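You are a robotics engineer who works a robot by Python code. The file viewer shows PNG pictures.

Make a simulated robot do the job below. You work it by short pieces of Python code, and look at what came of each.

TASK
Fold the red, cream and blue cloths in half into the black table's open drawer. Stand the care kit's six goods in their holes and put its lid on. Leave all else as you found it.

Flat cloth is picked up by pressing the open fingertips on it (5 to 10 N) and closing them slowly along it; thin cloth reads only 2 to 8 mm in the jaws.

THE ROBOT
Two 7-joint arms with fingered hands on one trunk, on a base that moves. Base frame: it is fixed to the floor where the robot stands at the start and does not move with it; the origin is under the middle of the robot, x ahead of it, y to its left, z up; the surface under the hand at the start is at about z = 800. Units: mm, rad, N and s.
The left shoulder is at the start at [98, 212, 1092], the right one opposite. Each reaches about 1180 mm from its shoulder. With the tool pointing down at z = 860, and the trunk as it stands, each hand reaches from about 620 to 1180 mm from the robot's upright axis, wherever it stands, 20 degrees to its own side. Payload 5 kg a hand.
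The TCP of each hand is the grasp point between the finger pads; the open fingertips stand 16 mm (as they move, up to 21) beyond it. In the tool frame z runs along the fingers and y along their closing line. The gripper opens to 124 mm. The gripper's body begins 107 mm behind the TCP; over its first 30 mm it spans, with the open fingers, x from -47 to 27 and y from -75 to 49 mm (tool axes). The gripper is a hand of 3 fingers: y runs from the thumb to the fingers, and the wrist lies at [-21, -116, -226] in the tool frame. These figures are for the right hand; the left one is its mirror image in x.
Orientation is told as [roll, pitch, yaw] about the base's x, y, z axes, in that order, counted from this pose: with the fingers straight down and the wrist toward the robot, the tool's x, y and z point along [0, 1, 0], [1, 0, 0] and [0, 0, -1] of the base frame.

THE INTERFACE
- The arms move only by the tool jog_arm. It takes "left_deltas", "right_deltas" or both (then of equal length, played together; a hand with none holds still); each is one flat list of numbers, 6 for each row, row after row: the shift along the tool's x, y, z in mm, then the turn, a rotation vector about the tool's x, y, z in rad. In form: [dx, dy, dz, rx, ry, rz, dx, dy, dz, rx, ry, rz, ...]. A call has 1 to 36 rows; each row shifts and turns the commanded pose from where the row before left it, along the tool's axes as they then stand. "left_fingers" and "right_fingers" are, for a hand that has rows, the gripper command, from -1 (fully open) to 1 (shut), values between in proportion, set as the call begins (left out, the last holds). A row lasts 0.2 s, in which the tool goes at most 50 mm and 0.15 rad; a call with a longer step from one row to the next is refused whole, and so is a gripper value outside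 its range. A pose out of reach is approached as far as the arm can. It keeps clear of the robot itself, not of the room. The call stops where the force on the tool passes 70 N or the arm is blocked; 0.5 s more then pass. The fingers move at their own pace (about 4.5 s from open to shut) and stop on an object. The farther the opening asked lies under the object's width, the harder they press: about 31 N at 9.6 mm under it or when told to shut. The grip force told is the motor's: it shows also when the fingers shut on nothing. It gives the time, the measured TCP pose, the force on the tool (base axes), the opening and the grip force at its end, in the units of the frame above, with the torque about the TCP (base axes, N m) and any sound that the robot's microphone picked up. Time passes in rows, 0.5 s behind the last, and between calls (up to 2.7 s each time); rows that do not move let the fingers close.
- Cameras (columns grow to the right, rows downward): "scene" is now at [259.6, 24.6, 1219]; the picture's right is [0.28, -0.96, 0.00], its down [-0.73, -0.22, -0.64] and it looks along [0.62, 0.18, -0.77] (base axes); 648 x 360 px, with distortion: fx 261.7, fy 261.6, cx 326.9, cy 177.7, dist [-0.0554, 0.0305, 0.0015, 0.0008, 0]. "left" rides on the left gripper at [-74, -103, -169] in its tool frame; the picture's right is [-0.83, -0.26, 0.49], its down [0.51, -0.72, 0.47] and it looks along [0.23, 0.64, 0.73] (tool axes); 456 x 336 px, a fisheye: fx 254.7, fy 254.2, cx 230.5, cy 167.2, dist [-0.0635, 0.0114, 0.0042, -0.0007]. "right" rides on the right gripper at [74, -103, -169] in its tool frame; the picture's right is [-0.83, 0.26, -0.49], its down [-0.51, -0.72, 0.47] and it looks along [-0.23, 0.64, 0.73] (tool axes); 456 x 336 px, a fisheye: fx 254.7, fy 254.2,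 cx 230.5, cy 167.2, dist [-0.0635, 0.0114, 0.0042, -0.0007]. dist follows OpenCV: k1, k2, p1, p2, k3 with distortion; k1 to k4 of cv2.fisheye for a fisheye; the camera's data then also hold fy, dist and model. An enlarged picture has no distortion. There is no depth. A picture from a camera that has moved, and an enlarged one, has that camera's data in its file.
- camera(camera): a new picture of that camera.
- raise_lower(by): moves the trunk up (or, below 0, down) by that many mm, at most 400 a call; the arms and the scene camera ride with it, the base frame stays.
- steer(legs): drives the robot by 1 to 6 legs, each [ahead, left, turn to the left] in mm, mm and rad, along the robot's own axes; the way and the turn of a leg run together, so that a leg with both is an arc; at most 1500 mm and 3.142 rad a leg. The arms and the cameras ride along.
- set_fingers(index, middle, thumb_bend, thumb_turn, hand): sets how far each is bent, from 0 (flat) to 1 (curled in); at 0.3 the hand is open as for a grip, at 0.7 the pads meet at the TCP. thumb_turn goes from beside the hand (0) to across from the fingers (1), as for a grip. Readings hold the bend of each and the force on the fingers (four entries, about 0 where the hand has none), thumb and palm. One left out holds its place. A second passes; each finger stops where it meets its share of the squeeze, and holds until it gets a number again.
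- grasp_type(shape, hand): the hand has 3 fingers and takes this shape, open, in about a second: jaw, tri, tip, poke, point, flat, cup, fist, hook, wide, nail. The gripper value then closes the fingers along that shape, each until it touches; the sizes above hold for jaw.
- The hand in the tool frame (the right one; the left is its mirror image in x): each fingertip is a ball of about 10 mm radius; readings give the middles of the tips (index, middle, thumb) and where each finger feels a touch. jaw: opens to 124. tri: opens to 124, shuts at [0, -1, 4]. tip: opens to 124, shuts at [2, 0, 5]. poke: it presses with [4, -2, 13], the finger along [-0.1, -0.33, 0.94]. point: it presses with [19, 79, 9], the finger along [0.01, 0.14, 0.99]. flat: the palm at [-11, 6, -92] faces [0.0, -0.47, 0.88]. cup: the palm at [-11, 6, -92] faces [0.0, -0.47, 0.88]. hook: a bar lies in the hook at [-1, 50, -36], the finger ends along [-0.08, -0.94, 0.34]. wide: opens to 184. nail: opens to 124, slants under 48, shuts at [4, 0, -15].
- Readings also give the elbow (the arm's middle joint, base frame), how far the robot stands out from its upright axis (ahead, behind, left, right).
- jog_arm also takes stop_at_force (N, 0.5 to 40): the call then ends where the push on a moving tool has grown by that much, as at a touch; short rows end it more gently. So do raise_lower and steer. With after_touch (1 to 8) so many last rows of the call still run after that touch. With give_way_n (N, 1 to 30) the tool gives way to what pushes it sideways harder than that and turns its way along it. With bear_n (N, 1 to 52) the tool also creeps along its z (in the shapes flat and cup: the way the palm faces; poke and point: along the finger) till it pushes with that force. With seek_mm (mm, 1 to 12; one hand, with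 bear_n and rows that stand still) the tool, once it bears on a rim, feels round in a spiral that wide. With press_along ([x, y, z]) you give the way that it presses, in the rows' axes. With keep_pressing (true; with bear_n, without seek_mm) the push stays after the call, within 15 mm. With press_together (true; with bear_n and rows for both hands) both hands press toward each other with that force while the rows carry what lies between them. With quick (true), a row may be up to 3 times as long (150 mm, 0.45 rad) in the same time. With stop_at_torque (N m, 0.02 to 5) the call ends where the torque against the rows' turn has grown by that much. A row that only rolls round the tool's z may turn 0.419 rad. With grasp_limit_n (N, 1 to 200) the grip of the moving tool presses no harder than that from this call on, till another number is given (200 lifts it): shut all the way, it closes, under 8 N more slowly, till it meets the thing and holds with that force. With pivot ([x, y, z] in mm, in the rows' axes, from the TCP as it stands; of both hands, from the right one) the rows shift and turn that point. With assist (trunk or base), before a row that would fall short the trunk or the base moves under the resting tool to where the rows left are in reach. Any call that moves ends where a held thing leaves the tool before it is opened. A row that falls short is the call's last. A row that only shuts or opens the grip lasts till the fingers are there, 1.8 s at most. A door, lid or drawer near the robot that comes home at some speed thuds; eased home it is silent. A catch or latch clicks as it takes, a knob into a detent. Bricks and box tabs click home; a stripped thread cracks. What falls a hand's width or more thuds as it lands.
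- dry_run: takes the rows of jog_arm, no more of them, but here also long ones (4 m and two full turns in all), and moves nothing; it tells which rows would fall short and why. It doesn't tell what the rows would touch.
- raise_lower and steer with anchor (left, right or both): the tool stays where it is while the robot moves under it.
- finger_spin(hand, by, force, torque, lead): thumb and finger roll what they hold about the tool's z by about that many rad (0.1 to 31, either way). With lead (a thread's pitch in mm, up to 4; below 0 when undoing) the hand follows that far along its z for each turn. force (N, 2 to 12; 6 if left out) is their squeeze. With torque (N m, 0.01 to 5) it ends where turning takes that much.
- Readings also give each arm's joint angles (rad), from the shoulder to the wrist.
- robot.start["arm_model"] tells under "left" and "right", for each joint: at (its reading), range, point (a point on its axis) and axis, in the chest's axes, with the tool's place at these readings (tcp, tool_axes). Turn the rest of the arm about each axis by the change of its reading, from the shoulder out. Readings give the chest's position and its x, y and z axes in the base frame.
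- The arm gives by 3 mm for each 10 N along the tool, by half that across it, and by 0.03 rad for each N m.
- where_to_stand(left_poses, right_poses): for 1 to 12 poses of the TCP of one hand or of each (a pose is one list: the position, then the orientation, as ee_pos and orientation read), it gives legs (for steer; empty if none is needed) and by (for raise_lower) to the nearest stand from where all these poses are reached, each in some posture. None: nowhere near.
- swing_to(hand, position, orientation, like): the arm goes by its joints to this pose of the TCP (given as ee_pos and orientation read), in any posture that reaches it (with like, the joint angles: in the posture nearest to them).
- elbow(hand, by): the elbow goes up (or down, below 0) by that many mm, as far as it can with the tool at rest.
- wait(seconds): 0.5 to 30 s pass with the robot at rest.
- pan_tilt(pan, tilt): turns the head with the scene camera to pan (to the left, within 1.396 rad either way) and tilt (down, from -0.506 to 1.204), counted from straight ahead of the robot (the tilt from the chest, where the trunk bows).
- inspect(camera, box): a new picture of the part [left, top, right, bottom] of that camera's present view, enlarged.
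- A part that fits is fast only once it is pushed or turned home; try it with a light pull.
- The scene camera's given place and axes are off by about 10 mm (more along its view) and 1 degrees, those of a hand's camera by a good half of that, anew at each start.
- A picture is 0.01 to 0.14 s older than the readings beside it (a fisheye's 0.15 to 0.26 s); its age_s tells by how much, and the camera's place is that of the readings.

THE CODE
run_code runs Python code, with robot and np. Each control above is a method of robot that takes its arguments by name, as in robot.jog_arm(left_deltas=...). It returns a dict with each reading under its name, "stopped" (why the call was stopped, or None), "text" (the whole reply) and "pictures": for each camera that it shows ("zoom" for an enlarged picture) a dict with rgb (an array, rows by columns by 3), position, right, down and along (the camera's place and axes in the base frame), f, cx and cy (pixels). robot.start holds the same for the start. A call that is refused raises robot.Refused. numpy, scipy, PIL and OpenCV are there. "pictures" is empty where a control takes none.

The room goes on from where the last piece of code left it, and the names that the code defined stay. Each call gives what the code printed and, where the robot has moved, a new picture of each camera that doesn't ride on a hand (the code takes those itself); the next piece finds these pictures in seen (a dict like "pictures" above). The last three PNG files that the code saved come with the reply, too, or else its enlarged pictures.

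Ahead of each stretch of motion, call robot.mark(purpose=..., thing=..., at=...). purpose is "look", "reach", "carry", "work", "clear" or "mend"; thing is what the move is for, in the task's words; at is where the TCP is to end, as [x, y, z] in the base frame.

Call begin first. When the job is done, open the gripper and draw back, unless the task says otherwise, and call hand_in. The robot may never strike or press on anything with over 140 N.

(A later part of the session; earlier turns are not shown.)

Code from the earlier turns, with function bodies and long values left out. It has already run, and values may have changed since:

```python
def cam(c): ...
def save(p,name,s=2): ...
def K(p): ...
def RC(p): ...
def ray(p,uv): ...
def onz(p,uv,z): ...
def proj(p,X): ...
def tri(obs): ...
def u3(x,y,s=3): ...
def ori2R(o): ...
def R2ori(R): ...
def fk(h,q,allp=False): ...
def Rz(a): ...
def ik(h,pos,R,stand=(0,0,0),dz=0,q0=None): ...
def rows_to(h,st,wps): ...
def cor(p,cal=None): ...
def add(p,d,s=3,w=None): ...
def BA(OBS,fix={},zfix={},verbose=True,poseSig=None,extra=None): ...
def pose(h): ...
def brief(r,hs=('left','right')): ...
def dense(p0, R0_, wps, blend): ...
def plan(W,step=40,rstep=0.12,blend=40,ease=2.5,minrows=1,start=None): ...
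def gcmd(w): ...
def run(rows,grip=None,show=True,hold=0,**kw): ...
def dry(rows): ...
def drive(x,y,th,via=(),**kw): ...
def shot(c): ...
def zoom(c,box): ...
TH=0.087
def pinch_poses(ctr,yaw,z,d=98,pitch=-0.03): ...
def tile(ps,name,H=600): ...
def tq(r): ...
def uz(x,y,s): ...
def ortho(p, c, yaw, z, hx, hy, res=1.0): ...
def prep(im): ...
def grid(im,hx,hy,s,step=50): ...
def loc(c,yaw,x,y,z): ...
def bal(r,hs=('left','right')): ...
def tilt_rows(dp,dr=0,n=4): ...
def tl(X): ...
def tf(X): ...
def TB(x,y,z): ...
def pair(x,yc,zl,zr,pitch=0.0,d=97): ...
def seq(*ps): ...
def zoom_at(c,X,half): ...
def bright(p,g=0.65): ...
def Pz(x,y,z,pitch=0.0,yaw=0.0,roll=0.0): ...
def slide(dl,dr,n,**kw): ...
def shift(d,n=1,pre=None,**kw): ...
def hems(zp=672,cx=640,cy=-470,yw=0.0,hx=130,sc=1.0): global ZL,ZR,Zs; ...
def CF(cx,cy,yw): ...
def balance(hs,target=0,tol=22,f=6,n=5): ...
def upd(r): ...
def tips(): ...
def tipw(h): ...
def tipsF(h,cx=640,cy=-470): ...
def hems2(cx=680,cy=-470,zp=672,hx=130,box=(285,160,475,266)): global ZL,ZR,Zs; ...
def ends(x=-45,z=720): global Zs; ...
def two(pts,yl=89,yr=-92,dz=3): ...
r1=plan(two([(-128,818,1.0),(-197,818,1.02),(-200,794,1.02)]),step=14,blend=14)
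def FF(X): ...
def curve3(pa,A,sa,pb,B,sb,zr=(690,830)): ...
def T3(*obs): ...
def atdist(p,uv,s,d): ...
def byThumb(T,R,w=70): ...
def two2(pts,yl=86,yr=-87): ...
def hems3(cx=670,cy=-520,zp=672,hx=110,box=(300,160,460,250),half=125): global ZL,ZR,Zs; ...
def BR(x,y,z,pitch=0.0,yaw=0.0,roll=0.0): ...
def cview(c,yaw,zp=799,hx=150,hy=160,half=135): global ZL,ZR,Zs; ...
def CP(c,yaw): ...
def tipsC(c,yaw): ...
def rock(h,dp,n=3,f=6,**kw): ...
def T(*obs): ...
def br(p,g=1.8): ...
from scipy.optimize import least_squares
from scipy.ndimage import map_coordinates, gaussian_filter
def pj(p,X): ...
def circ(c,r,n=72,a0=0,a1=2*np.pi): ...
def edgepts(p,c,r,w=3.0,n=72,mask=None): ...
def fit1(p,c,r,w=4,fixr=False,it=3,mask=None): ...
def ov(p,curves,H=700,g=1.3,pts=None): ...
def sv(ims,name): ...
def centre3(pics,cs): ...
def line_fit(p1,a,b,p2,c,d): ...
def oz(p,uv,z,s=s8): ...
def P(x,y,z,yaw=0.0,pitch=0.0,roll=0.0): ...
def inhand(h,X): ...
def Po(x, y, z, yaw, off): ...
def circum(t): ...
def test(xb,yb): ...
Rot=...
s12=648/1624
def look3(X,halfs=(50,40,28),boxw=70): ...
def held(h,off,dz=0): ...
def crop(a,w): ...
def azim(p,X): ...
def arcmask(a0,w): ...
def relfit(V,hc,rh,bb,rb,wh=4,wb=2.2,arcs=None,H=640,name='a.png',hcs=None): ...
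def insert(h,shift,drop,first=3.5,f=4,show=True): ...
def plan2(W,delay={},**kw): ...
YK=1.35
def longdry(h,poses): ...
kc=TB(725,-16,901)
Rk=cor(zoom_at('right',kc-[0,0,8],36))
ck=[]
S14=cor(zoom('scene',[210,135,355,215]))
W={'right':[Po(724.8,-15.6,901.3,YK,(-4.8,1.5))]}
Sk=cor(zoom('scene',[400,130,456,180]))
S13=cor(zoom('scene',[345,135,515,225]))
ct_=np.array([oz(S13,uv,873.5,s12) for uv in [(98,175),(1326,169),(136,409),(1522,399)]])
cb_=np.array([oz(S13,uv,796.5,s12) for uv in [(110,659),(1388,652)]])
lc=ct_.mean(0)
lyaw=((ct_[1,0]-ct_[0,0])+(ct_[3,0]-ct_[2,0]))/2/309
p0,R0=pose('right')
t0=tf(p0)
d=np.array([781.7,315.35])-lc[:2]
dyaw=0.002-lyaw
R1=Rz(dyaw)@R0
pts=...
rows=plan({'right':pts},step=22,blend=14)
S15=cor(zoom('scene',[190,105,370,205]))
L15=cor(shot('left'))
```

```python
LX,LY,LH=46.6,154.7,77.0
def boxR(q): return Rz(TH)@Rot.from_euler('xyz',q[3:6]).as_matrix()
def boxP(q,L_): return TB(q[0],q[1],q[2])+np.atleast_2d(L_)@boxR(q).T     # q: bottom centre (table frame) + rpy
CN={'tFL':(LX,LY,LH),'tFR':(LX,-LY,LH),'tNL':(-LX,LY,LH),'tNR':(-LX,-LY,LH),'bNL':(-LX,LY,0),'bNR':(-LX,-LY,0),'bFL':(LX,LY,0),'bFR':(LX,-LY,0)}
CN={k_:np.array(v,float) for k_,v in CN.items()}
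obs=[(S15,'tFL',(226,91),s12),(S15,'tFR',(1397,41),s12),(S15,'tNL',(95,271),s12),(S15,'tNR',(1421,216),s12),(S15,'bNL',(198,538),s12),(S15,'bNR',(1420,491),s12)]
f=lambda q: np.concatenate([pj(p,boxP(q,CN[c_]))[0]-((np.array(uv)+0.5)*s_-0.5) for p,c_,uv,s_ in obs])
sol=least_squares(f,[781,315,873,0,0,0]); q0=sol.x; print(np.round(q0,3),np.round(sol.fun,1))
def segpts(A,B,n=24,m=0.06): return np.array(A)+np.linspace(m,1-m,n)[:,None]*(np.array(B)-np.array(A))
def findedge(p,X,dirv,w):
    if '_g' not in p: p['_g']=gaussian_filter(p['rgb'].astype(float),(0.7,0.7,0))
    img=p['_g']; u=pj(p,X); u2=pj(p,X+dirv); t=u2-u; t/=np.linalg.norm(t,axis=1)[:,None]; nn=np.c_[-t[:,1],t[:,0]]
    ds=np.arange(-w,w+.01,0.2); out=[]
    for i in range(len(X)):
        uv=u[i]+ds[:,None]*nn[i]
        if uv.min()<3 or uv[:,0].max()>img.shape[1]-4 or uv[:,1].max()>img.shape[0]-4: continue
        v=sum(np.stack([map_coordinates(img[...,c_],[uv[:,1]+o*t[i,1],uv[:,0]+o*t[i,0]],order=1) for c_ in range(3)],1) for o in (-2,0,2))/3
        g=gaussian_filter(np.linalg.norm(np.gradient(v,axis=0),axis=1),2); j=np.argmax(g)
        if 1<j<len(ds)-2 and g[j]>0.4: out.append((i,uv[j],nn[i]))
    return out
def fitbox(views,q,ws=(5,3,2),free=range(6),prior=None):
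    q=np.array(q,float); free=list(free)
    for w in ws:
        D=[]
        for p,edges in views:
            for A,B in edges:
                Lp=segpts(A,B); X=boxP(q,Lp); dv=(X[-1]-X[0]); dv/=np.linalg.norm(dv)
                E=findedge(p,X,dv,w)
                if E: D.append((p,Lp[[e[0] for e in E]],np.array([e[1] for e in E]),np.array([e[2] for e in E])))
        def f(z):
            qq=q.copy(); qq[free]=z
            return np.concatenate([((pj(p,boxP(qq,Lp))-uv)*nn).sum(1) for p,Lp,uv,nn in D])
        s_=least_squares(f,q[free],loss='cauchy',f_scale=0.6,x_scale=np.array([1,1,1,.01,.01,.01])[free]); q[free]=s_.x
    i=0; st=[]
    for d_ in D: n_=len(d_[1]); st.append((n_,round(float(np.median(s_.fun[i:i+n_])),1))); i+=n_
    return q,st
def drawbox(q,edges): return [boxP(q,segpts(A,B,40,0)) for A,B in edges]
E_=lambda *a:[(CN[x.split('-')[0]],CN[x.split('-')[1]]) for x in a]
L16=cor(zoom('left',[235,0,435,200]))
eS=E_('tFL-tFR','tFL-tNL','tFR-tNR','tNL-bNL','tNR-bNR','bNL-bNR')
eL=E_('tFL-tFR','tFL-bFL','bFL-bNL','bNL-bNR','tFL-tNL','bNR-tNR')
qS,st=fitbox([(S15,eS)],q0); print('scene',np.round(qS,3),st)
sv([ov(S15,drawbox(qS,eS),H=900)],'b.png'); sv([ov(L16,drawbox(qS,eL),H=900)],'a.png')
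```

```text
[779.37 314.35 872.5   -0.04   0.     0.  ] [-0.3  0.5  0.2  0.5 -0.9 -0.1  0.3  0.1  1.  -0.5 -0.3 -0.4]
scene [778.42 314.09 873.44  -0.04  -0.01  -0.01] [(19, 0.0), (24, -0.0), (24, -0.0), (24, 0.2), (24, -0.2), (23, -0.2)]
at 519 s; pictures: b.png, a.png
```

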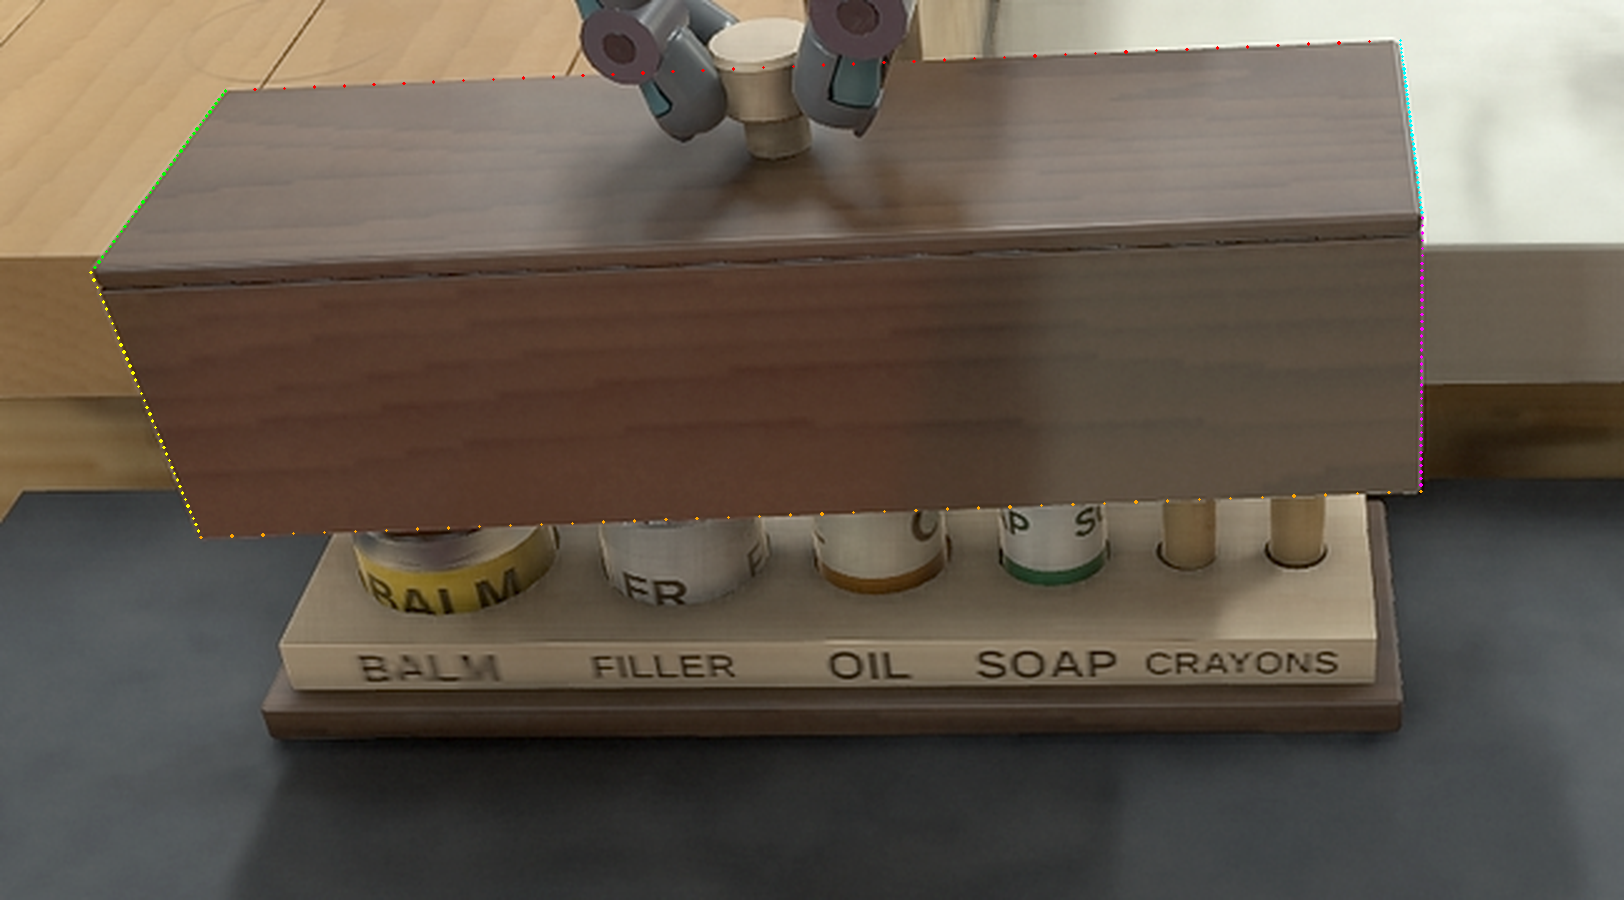

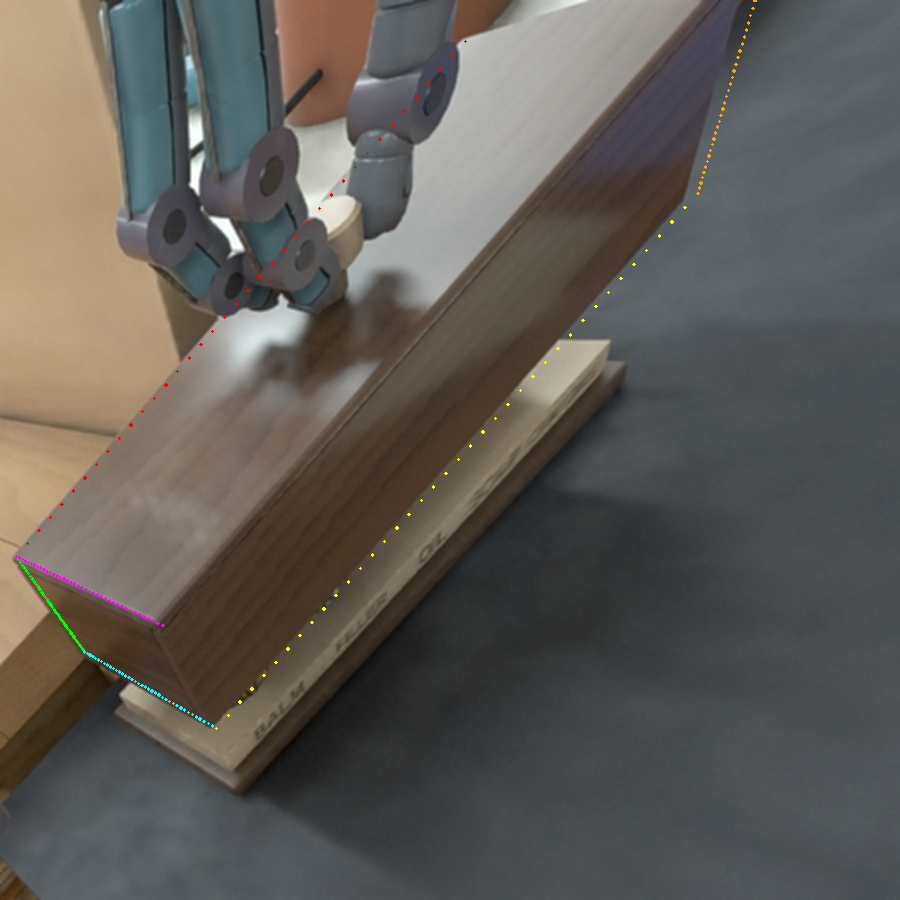

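```python
np.set_printoptions(precision=4,suppress=True)
print(qS)
def lidmove(q,qt):
    p,R=pose('right'); dR=boxR(qt)@boxR(q).T
    return TB(*qt[:3])+dR@(p-TB(*q[:3])), dR@R
qm=np.array([779.0,314.2,873,-0.04,-0.004,-0.001])
tgt=np.array([781.7,315.35,830.5,0,0,0.002])
mid=tgt.copy(); mid[2]=858
rows=plan({'right':[lidmove(qm,mid),lidmove(qm,tgt)]},step=9,rstep=0.02,blend=6); print(len(rows['right']))
r=run(rows,hold=2)
S15=cor(zoom('scene',[195,120,365,205])); L16=cor(zoom('left',[235,0,435,200]))
qS,st=fitbox([(S15,eS)],tgt,ws=(8,4,2)); print('scene',qS,st)
sv([ov(S15,drawbox(qS,eS),H=900)],'b.png'); sv([ov(L16,drawbox(qS,eL),H=900)],'a.png')
```

```text
[778.425  314.0884 873.4379  -0.0434  -0.0063  -0.0045]
8
t 521.6 stopped None base [-39.9, 205.9, 0.082]
  right [747.6, 379.8, 934.2] [0.009, -0.03, 1.435] F [0.0, 0.1, -3.2] w 14.8 g 30.9 ff [20.5, 12.2, 0.0, 0.0, 26.1, 0.0] tips [[7.3, 13.8, 5.0], [-16.5, 17.7, 4.4], [-0.6, -20.5, 3.3]]
  > right joints allow a turn about the tool's z of: [3.491, -2.269]
  > stops so far: 1
scene [781.4987 314.1098 830.2335  -0.0034  -0.0081  -0.0034] [(19, 0.2), (24, -0.2), (24, -0.2), (23, 0.2), (24, 0.3), (24, -0.4)]
at 522 s; pictures: scene, b.png, a.png
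```

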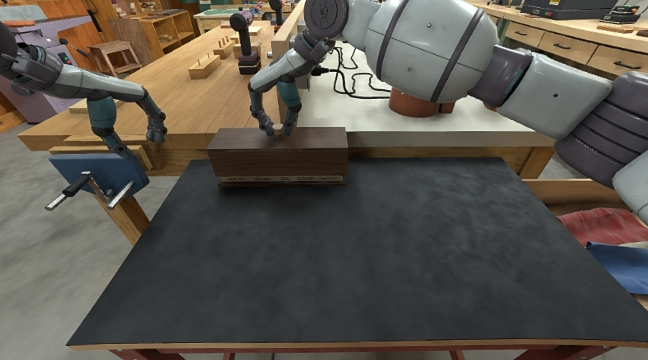

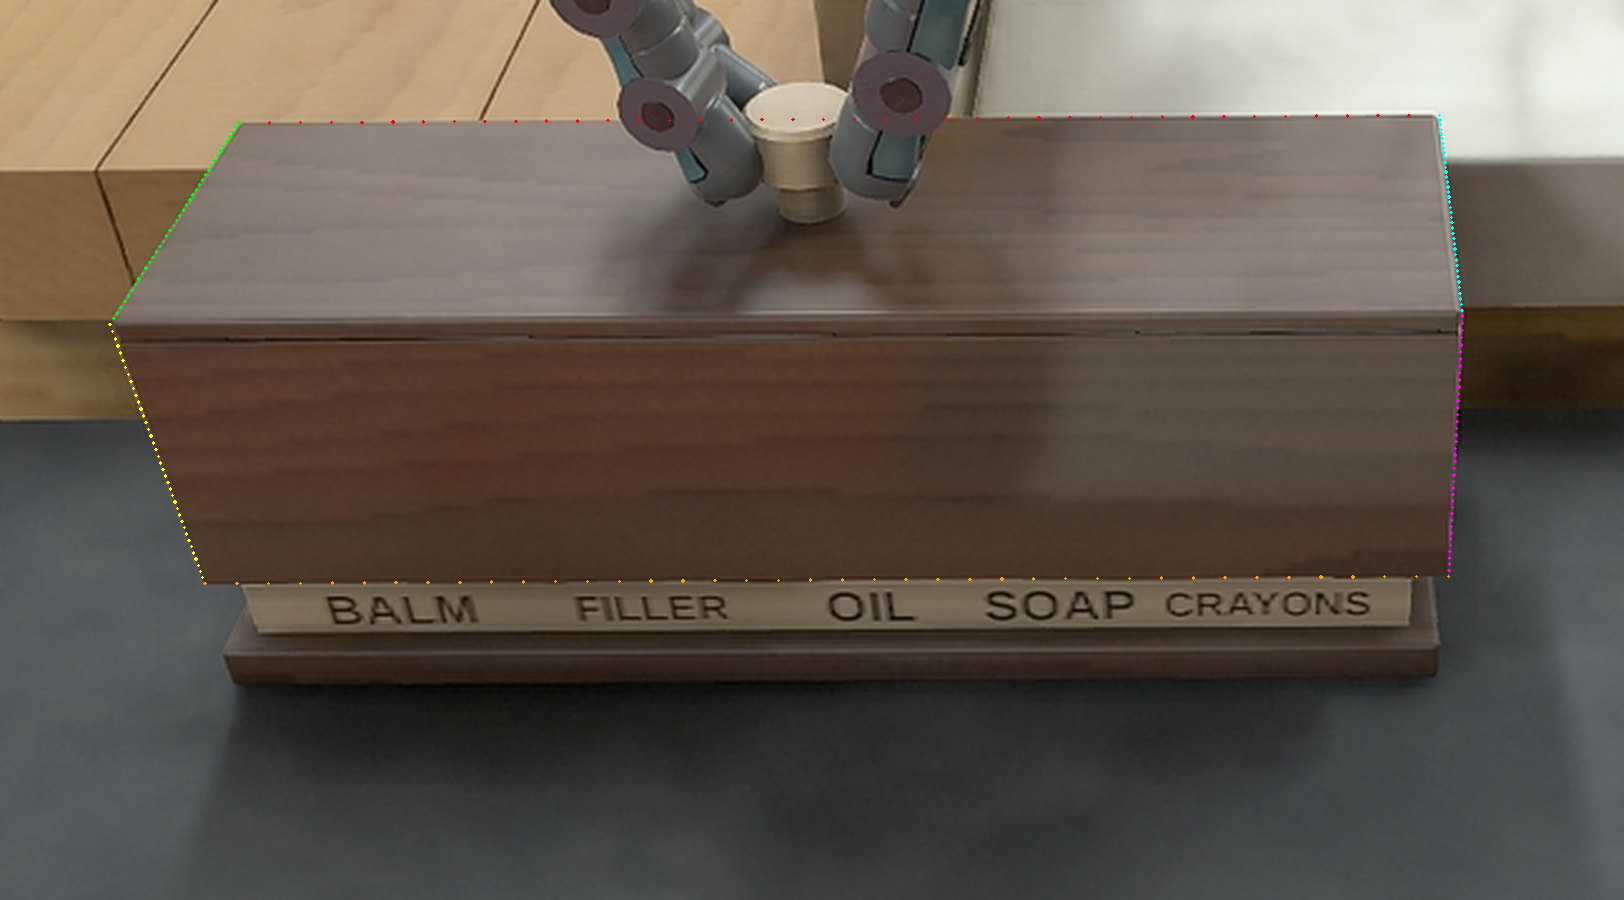

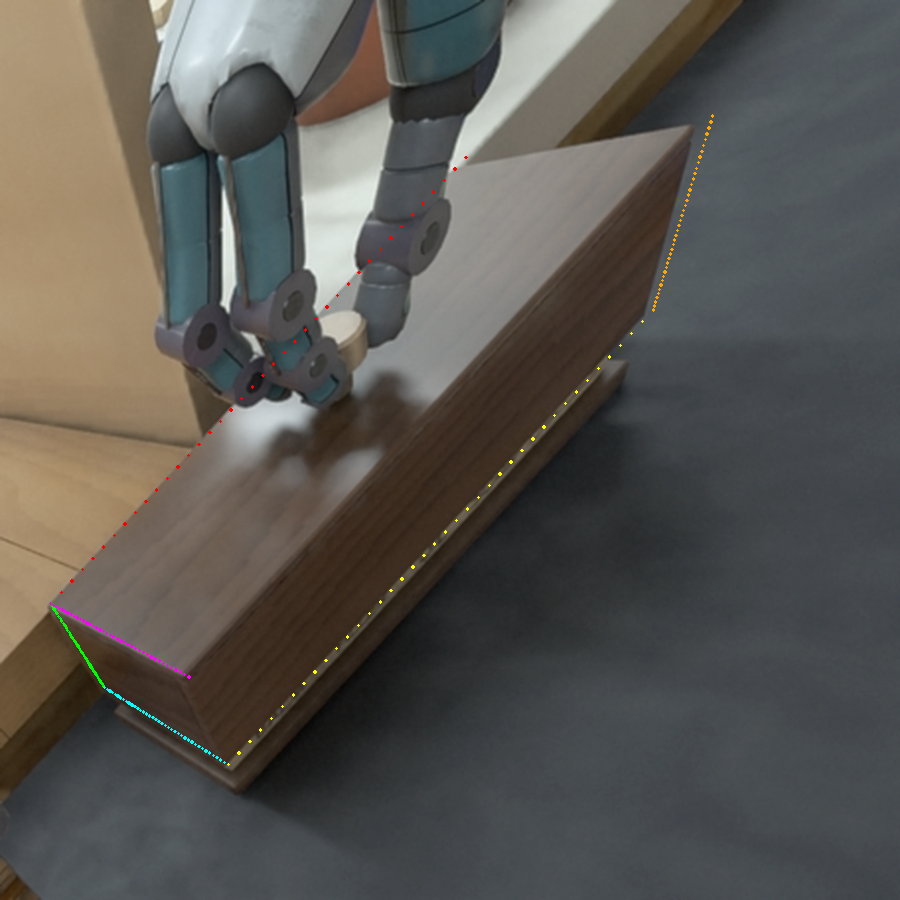

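```python
R17=cor(shot('right'))
A1=cor(zoom_at('right',TB(735,455,815),20)); A2=cor(zoom_at('right',TB(735,175,815),26))
B1=cor(zoom_at('left',TB(760,468,815),34)); B2=cor(zoom_at('left',TB(735,175,815),18))
qR=np.array([781.7,315.35,796.5,0,0,0.002])
BX,BY=39.4,147.7
RK={'b_bNL':(-LX,LY,0),'b_bNR':(-LX,-LY,0),'b_tNL':(-LX,LY,11),'b_tNR':(-LX,-LY,11),'b_bFL':(LX,LY,0),'b_tFL':(LX,LY,11),'b_tFR':(LX,-LY,11),
    'k_bNL':(-BX,BY,11),'k_bNR':(-BX,-BY,11),'k_bFL':(BX,BY,11),'k_tNL':(-BX,BY,26.5),'k_tNR':(-BX,-BY,26.5)}
CN.update({k_:np.array(v,float) for k_,v in RK.items()})
eR=E_('b_bNL-b_bNR','b_tNL-b_tNR','k_bNL-k_bNR','b_tNL-b_tFL','b_tNR-b_tFR')
def dense(q,edges): return [np.vstack([boxP(q,segpts(A,B,int(np.linalg.norm(np.array(A)-B)/4)+2,0)) for A,B in edges])]
el=E_('bNL-bNR','tNL-tNR','tNL-bNL','tNR-bNR','bFL-bNL')
sv([ov(p,dense(qS,el)+dense(qR,eR),H=900,g=1.8) for p in (A1,A2)],'a.png')
sv([ov(p,dense(qS,el)+dense(qR,eR),H=900,g=1.8) for p in (B1,B2)],'b.png')
sv([ov(R17,[],H=800,g=1.5)],'c.png')
```

```text
at 522 s; pictures: a.png, b.png, c.png
```

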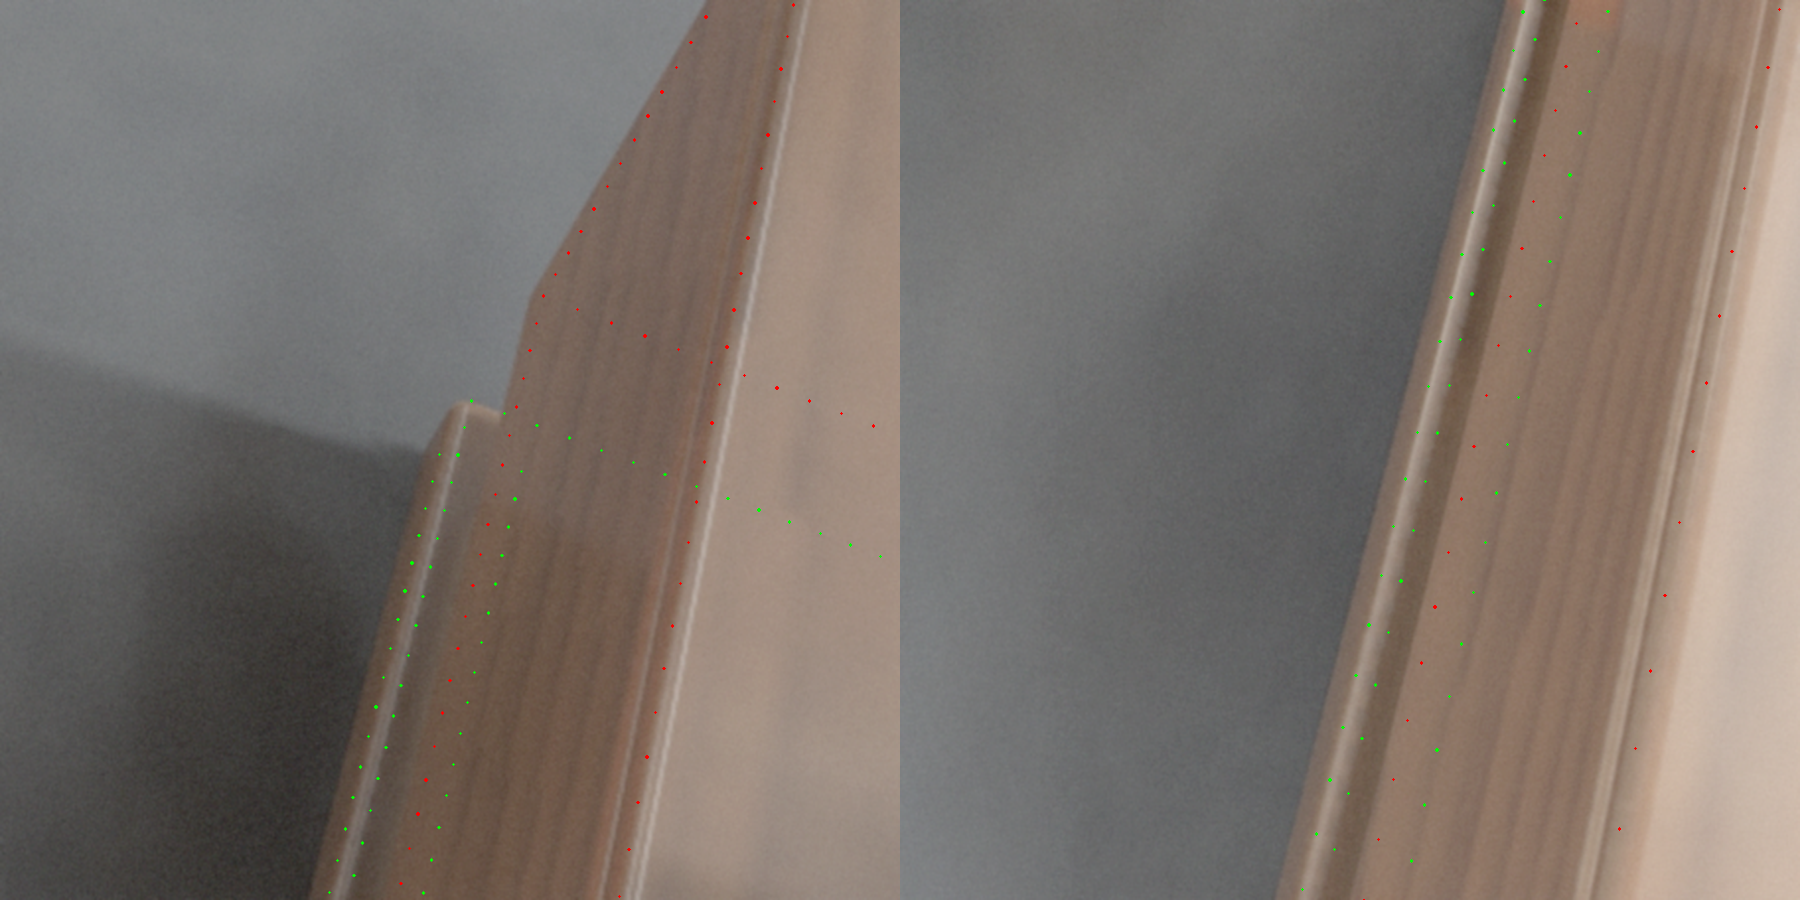

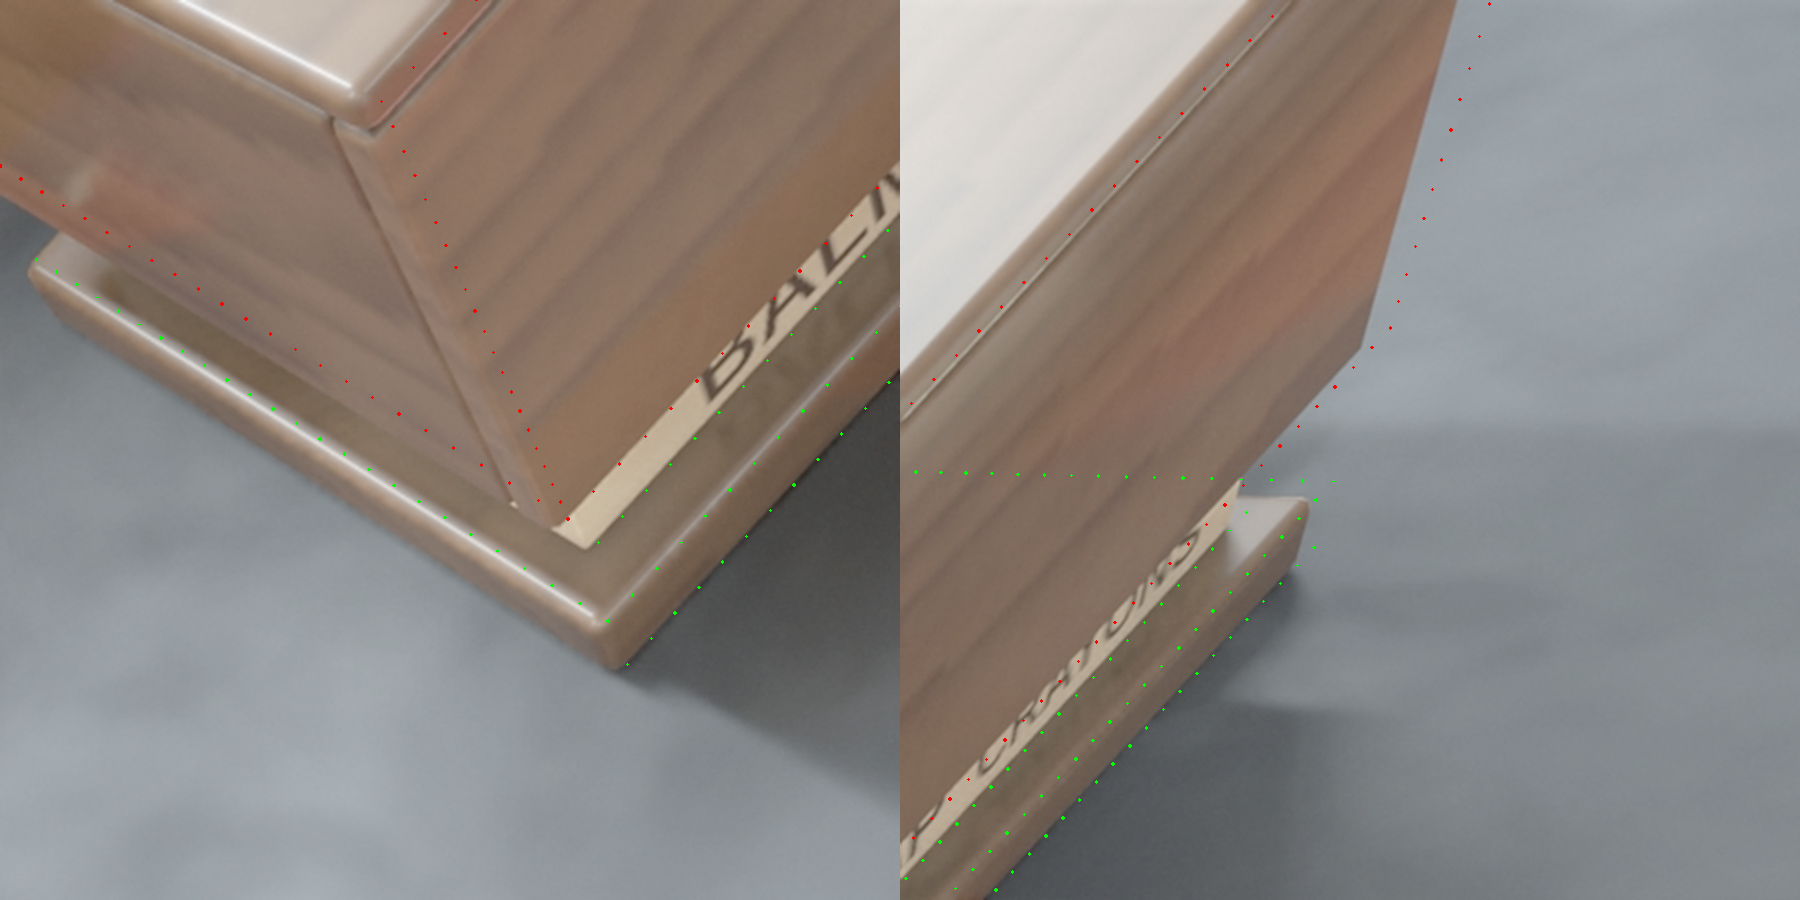

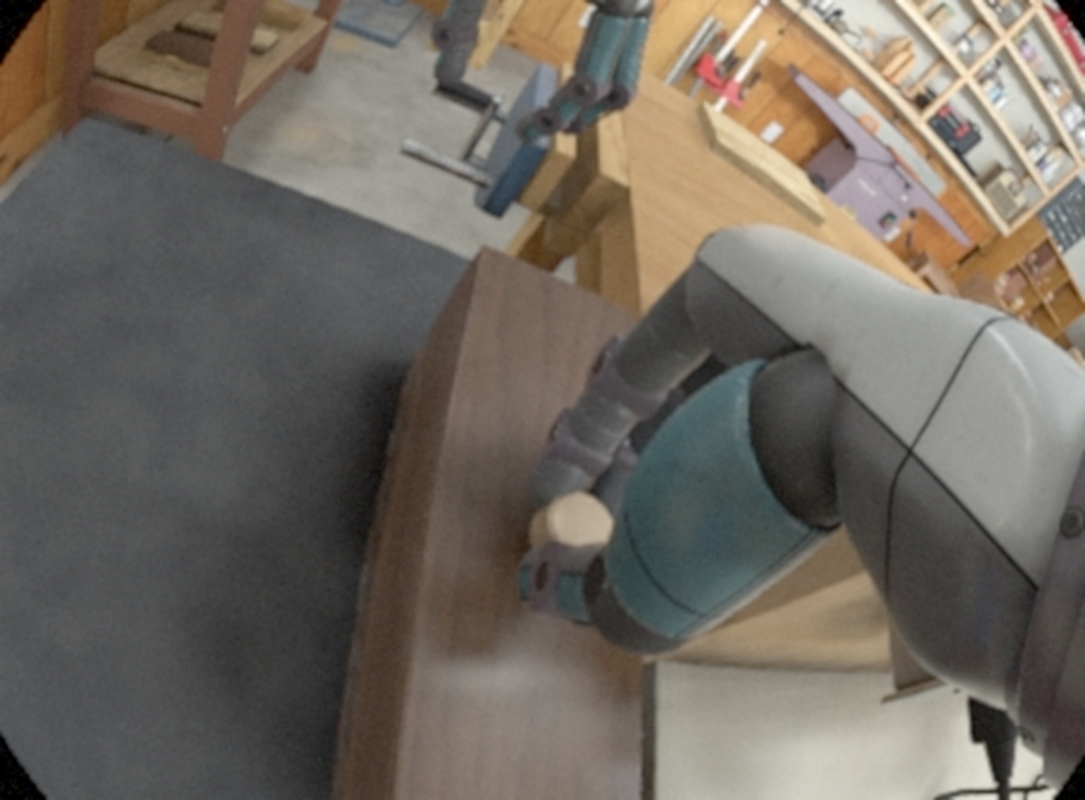

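```python
qn=np.array([781.9,314.4,830.2,-0.003,-0.004,-0.002]); qt=np.array([781.7,315.35,826,0,0,0.002])
p0=pose('right')[0].copy()
r1=plan({'right':[lidmove(qn,qt)]},step=2.2,minrows=2,ease=1)['right']
R1=lidmove(qn,qt)[1]; d=R1.T@np.array([0,0,-3.6])
rows=np.vstack([r1,np.tile(np.r_[d,0,0,0],(6,1))])
robot.mark(purpose="work",thing="lid",at=[float(v) for v in p0-[0,0,22.7]])
r=run({'right':rows},stop_at_force=4)
print(pose('right')[0]-p0, r.get('sound'), r['text'][-500:])
S15=cor(zoom('scene',[195,120,365,205])); B1=cor(zoom_at('left',TB(760,468,815),34))
qS,st=fitbox([(S15,eS)],qt-[0,0,18,0,0,0],ws=(8,4,2)); print('scene',qS,st)
sv([ov(S15,[],H=900,g=1.5)],'b.png'); sv([ov(B1,[],H=800,g=1.8)],'a.png')
```

```text
Traceback (most recent call last):
  File "code208", line 3, in <module>
    r1=plan({'right':[lidmove(qn,qt)]},step=2.2,minrows=2,ease=1)['right']
       ~~~~^^^^^^^^^^^^^^^^^^^^^^^^^^^^^^^^^^^^^^^^^^^^^^^^^^^^^^
  File "code11", line 28, in plan
    D={h:dense(*(start[h] if start else pose(h)),w,blend) for h,w in W.items()}
         ~~~~~^^^^^^^^^^^^^^^^^^^^^^^^^^^^^^^^^^^^^^^^^^^
TypeError: dense() takes 2 positional arguments but 4 were given
at 522 s; pictures: none, as the robot has not moved
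```

```python
dots=dense
from scipy.spatial.transform import Slerp
def dense(p0,R0,w,blend,n=60):
    Pp=np.array([p0]+[x[0] for x in w],float); Rs=Rot.from_matrix(np.array([R0]+[x[1] for x in w]))
    m=len(w); u=np.linspace(0,m,m*n+1)
    X=np.stack([np.interp(u,np.arange(m+1),Pp[:,i]) for i in range(3)],1)
    Ls=np.linalg.norm(np.diff(Pp,axis=0),axis=1)+1e-9
    for j in range(1,m):
        b=min(blend,0.5*Ls[j-1],0.5*Ls[j]); ua,ub=j-b/Ls[j-1],j+b/Ls[j]
        A=Pp[j]+(Pp[j-1]-Pp[j])*b/Ls[j-1]; B=Pp[j]+(Pp[j+1]-Pp[j])*b/Ls[j]
        sel=(u>ua)&(u<ub); t=np.where(u[sel]<j,0.5*(u[sel]-ua)/(j-ua+1e-12),0.5+0.5*(u[sel]-j)/(ub-j+1e-12))[:,None]
        X[sel]=(1-t)**2*A+2*t*(1-t)*Pp[j]+t**2*B
    return u,X,Slerp(np.arange(m+1),Rs)(np.clip(u,0,m))
def endpose(h,rows):
    p,R=pose(h); p=p.copy(); tr=[]
    for x in np.asarray(rows).reshape(-1,6):
        p=p+R@x[:3]; R=R@Rot.from_rotvec(x[3:]).as_matrix(); tr.append(tf(p))
    return p,R,np.array(tr)
qn=np.array([781.9,314.4,830.2,-0.003,-0.004,-0.002]); qt=np.array([781.7,315.35,826,0,0,0.002])
tg=lidmove(qn,qt)
r1=np.asarray(plan({'right':[tg]},step=2.2,minrows=2,ease=1)['right']); print(r1)
pe,Re,tr=endpose('right',r1); print(pe-tg[0],Rot.from_matrix(Re.T@tg[1]).magnitude())
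tst=plan({'right':[P(780,315,980,1.35),P(700,200,1000,0.8)]},step=25,blend=30)['right']; pe,Re,tr=endpose('right',tst); print(np.round(tr))
```

```text
[[-0.0289  0.1324  1.0512 -0.0005  0.0012 -0.001 ]
 [-0.0605  0.2638  2.1024 -0.001   0.0023 -0.0019]
 [-0.033   0.1308  1.0513 -0.0005  0.0012 -0.001 ]]
[0. 0. 0.] 1.0425329126402749e-17
[[ 778.  314.  939.]
 [ 779.  314.  953.]
 [ 776.  310.  975.]
 [ 764.  293.  984.]
 [ 751.  273.  987.]
 [ 737.  254.  991.]
 [ 724.  234.  994.]
 [ 711.  216.  997.]
 [ 703.  204.  999.]
 [ 700.  200. 1000.]]
at 522 s; pictures: none, as the robot has not moved
```

```python
p0=pose('right')[0].copy()
d=tg[1].T@np.array([0,0,-3.6])
rows=np.vstack([r1,np.tile(np.r_[d,0,0,0],(6,1))])
robot.mark(purpose="work",thing="lid",at=[float(v) for v in p0-[0,0,22.7]])
r=run({'right':rows},stop_at_force=4)
print(pose('right')[0]-p0, r['text'][-600:])
S15=cor(zoom('scene',[195,120,365,205])); B1=cor(zoom_at('left',TB(760,468,815),34))
qS,st=fitbox([(S15,eS)],qt-[0,0,18,0,0,0],ws=(8,4,2)); print('scene',qS,st)
sv([ov(S15,[],H=900,g=1.5)],'b.png'); sv([ov(B1,[],H=800,g=1.8)],'a.png')
```

```text
t 524.0 stopped stopped in row 9 (right hand): the force on the tool changed by as much as was asked; the commanded pose now lies on the row's line, as far along as the tool got base [-39.9, 206.0, 0.082]
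  right [748.0, 380.9, 913.4] [0.019, -0.035, 1.442] F [0.1, 0.2, -2.6] w 15.2 g 31.0 ff [20.5, 12.6, 0.0, 0.0, 26.5, 0.0] tips [[7.3, 13.8, 5.0], [-15.5, 17.2, 5.3], [-0.6, -20.5, 3.3]]
  > right joints allow a turn about the tool's z of: [3.491, -2.443]
  > stops so far: 1
  > stopped in row 9 (right hand): the force on the tool changed by as much as was asked; the commanded pose now lies on the row's line, as far along as the tool got
[  0.4   1.1 -20.8] 326, 1.473, 1.696, -1.122, -0.346]
right_elbow: [536.9, -121.0, 1053.8]
right joints allow a turn about the tool's z of: [3.491, -2.443]
trunk travel left (down, up): [-279.0, 285.0]
robot x, y, heading: [-39.9, 206.0, 0.082]
stands out: [860.0, 300.0, 750.0, 460.0]
chest position: [40.8, 210.4, 1101.4]
chest axes: [[0.8062, 0.0665, -0.5878], [-0.0823, 0.9966, 0.0], [0.5858, 0.0484, 0.809]]
head pan, tilt: [0.002, 0.7]
stops so far: 1
stopped in row 9 (right hand): the force on the tool changed by as much as was asked; the commanded pose now lies on the row's line, as far along as the tool got
scene [781.9682 315.6519 809.604   -0.001   -0.0141   0.0017] [(20, 0.3), (24, -0.0), (24, -0.2), (23, 0.0), (24, 0.3), (18, -0.2)]
at 524 s; pictures: scene, b.png, a.png
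```

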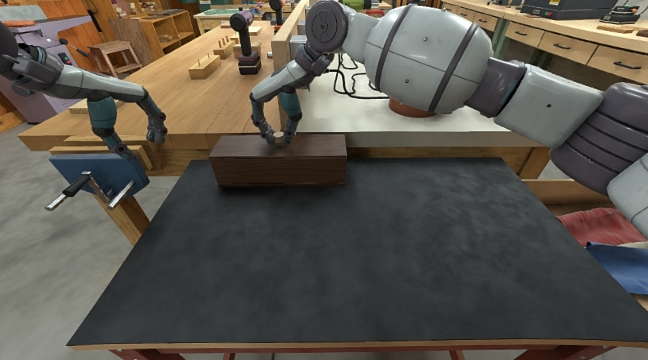

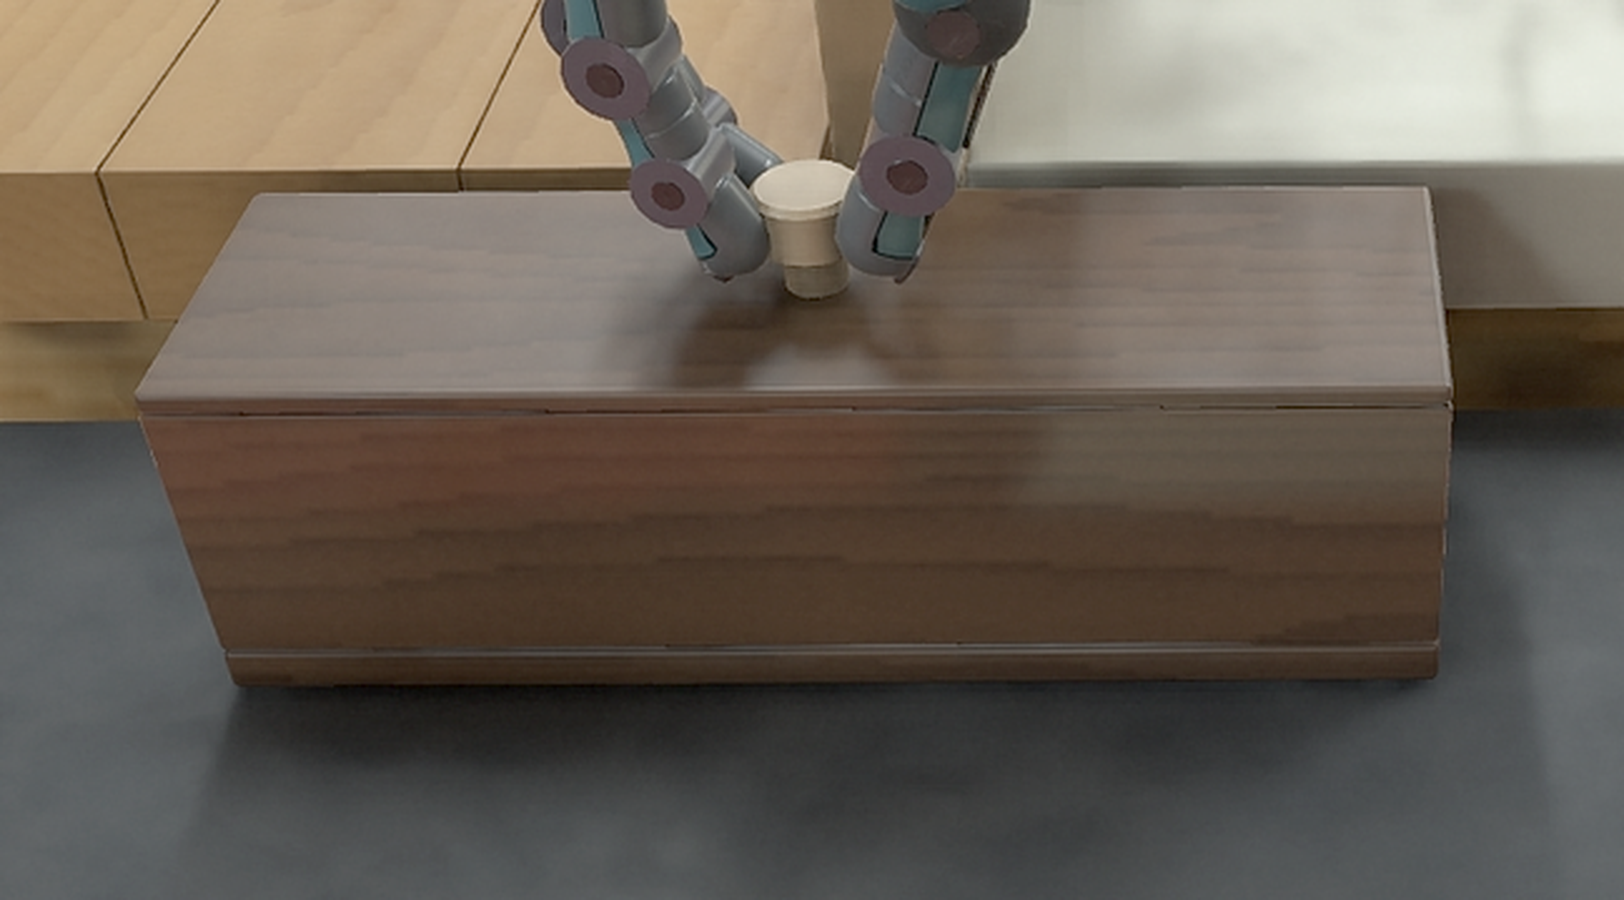

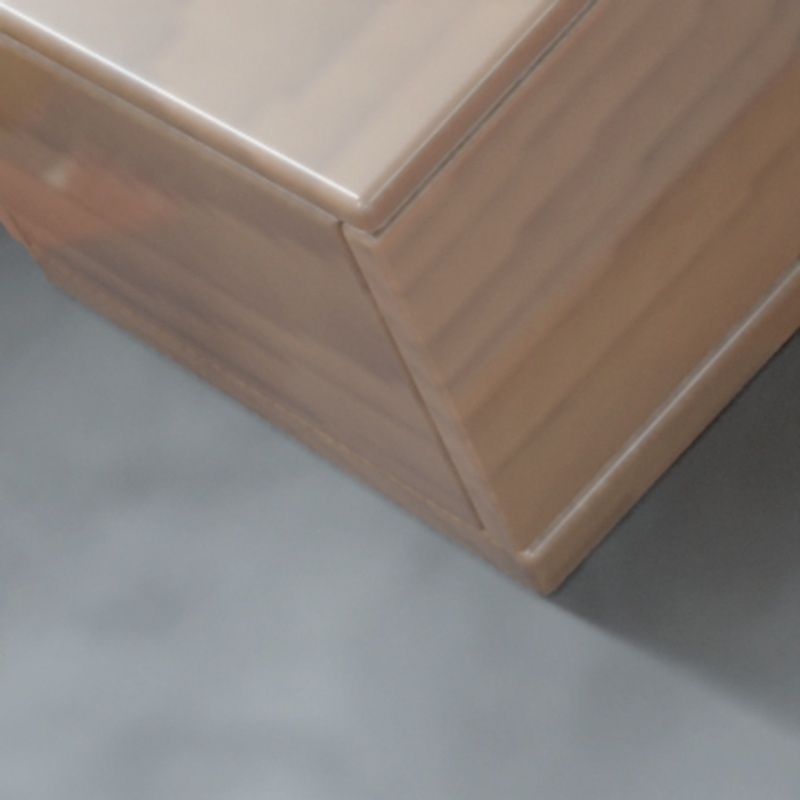

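```python
p1=pose('right')[0].copy()
r=run({'right':np.zeros((5,6))},bear_n=10)
print(pose('right')[0]-p1,[l for l in r['text'].split('\n') if 'sound' in l.lower() or 'click' in l.lower()])
S15=cor(zoom('scene',[195,120,365,205])); B1=cor(zoom_at('left',TB(760,468,815),34))
qS,st=fitbox([(S15,eS)],qS,ws=(4,2)); print('scene',qS,st)
sv([ov(S15,[],H=900,g=1.5)],'b.png'); sv([ov(B1,[],H=800,g=1.8)],'a.png')
```

```text
t 525.2 stopped None base [-39.9, 206.0, 0.082]
  right [746.8, 381.2, 912.9] [0.017, -0.039, 1.442] F [0.2, 0.1, 6.2] w 15.2 g 30.4 ff [21.0, 13.1, 0.1, 0.1, 27.6, 0.0] tips [[7.3, 13.8, 5.0], [-15.5, 17.2, 5.3], [-0.6, -20.5, 3.3]]
  > right joints allow a turn about the tool's z of: [3.491, -2.443]
  > stops so far: 1
[-1.2  0.3 -0.5] []
scene [781.2393 316.0032 809.5042  -0.      -0.0074   0.0008] [(20, 0.2), (24, 0.0), (24, -0.2), (24, -0.0), (24, 0.3), (16, -0.2)]
at 525 s; pictures: scene, b.png, a.png
```

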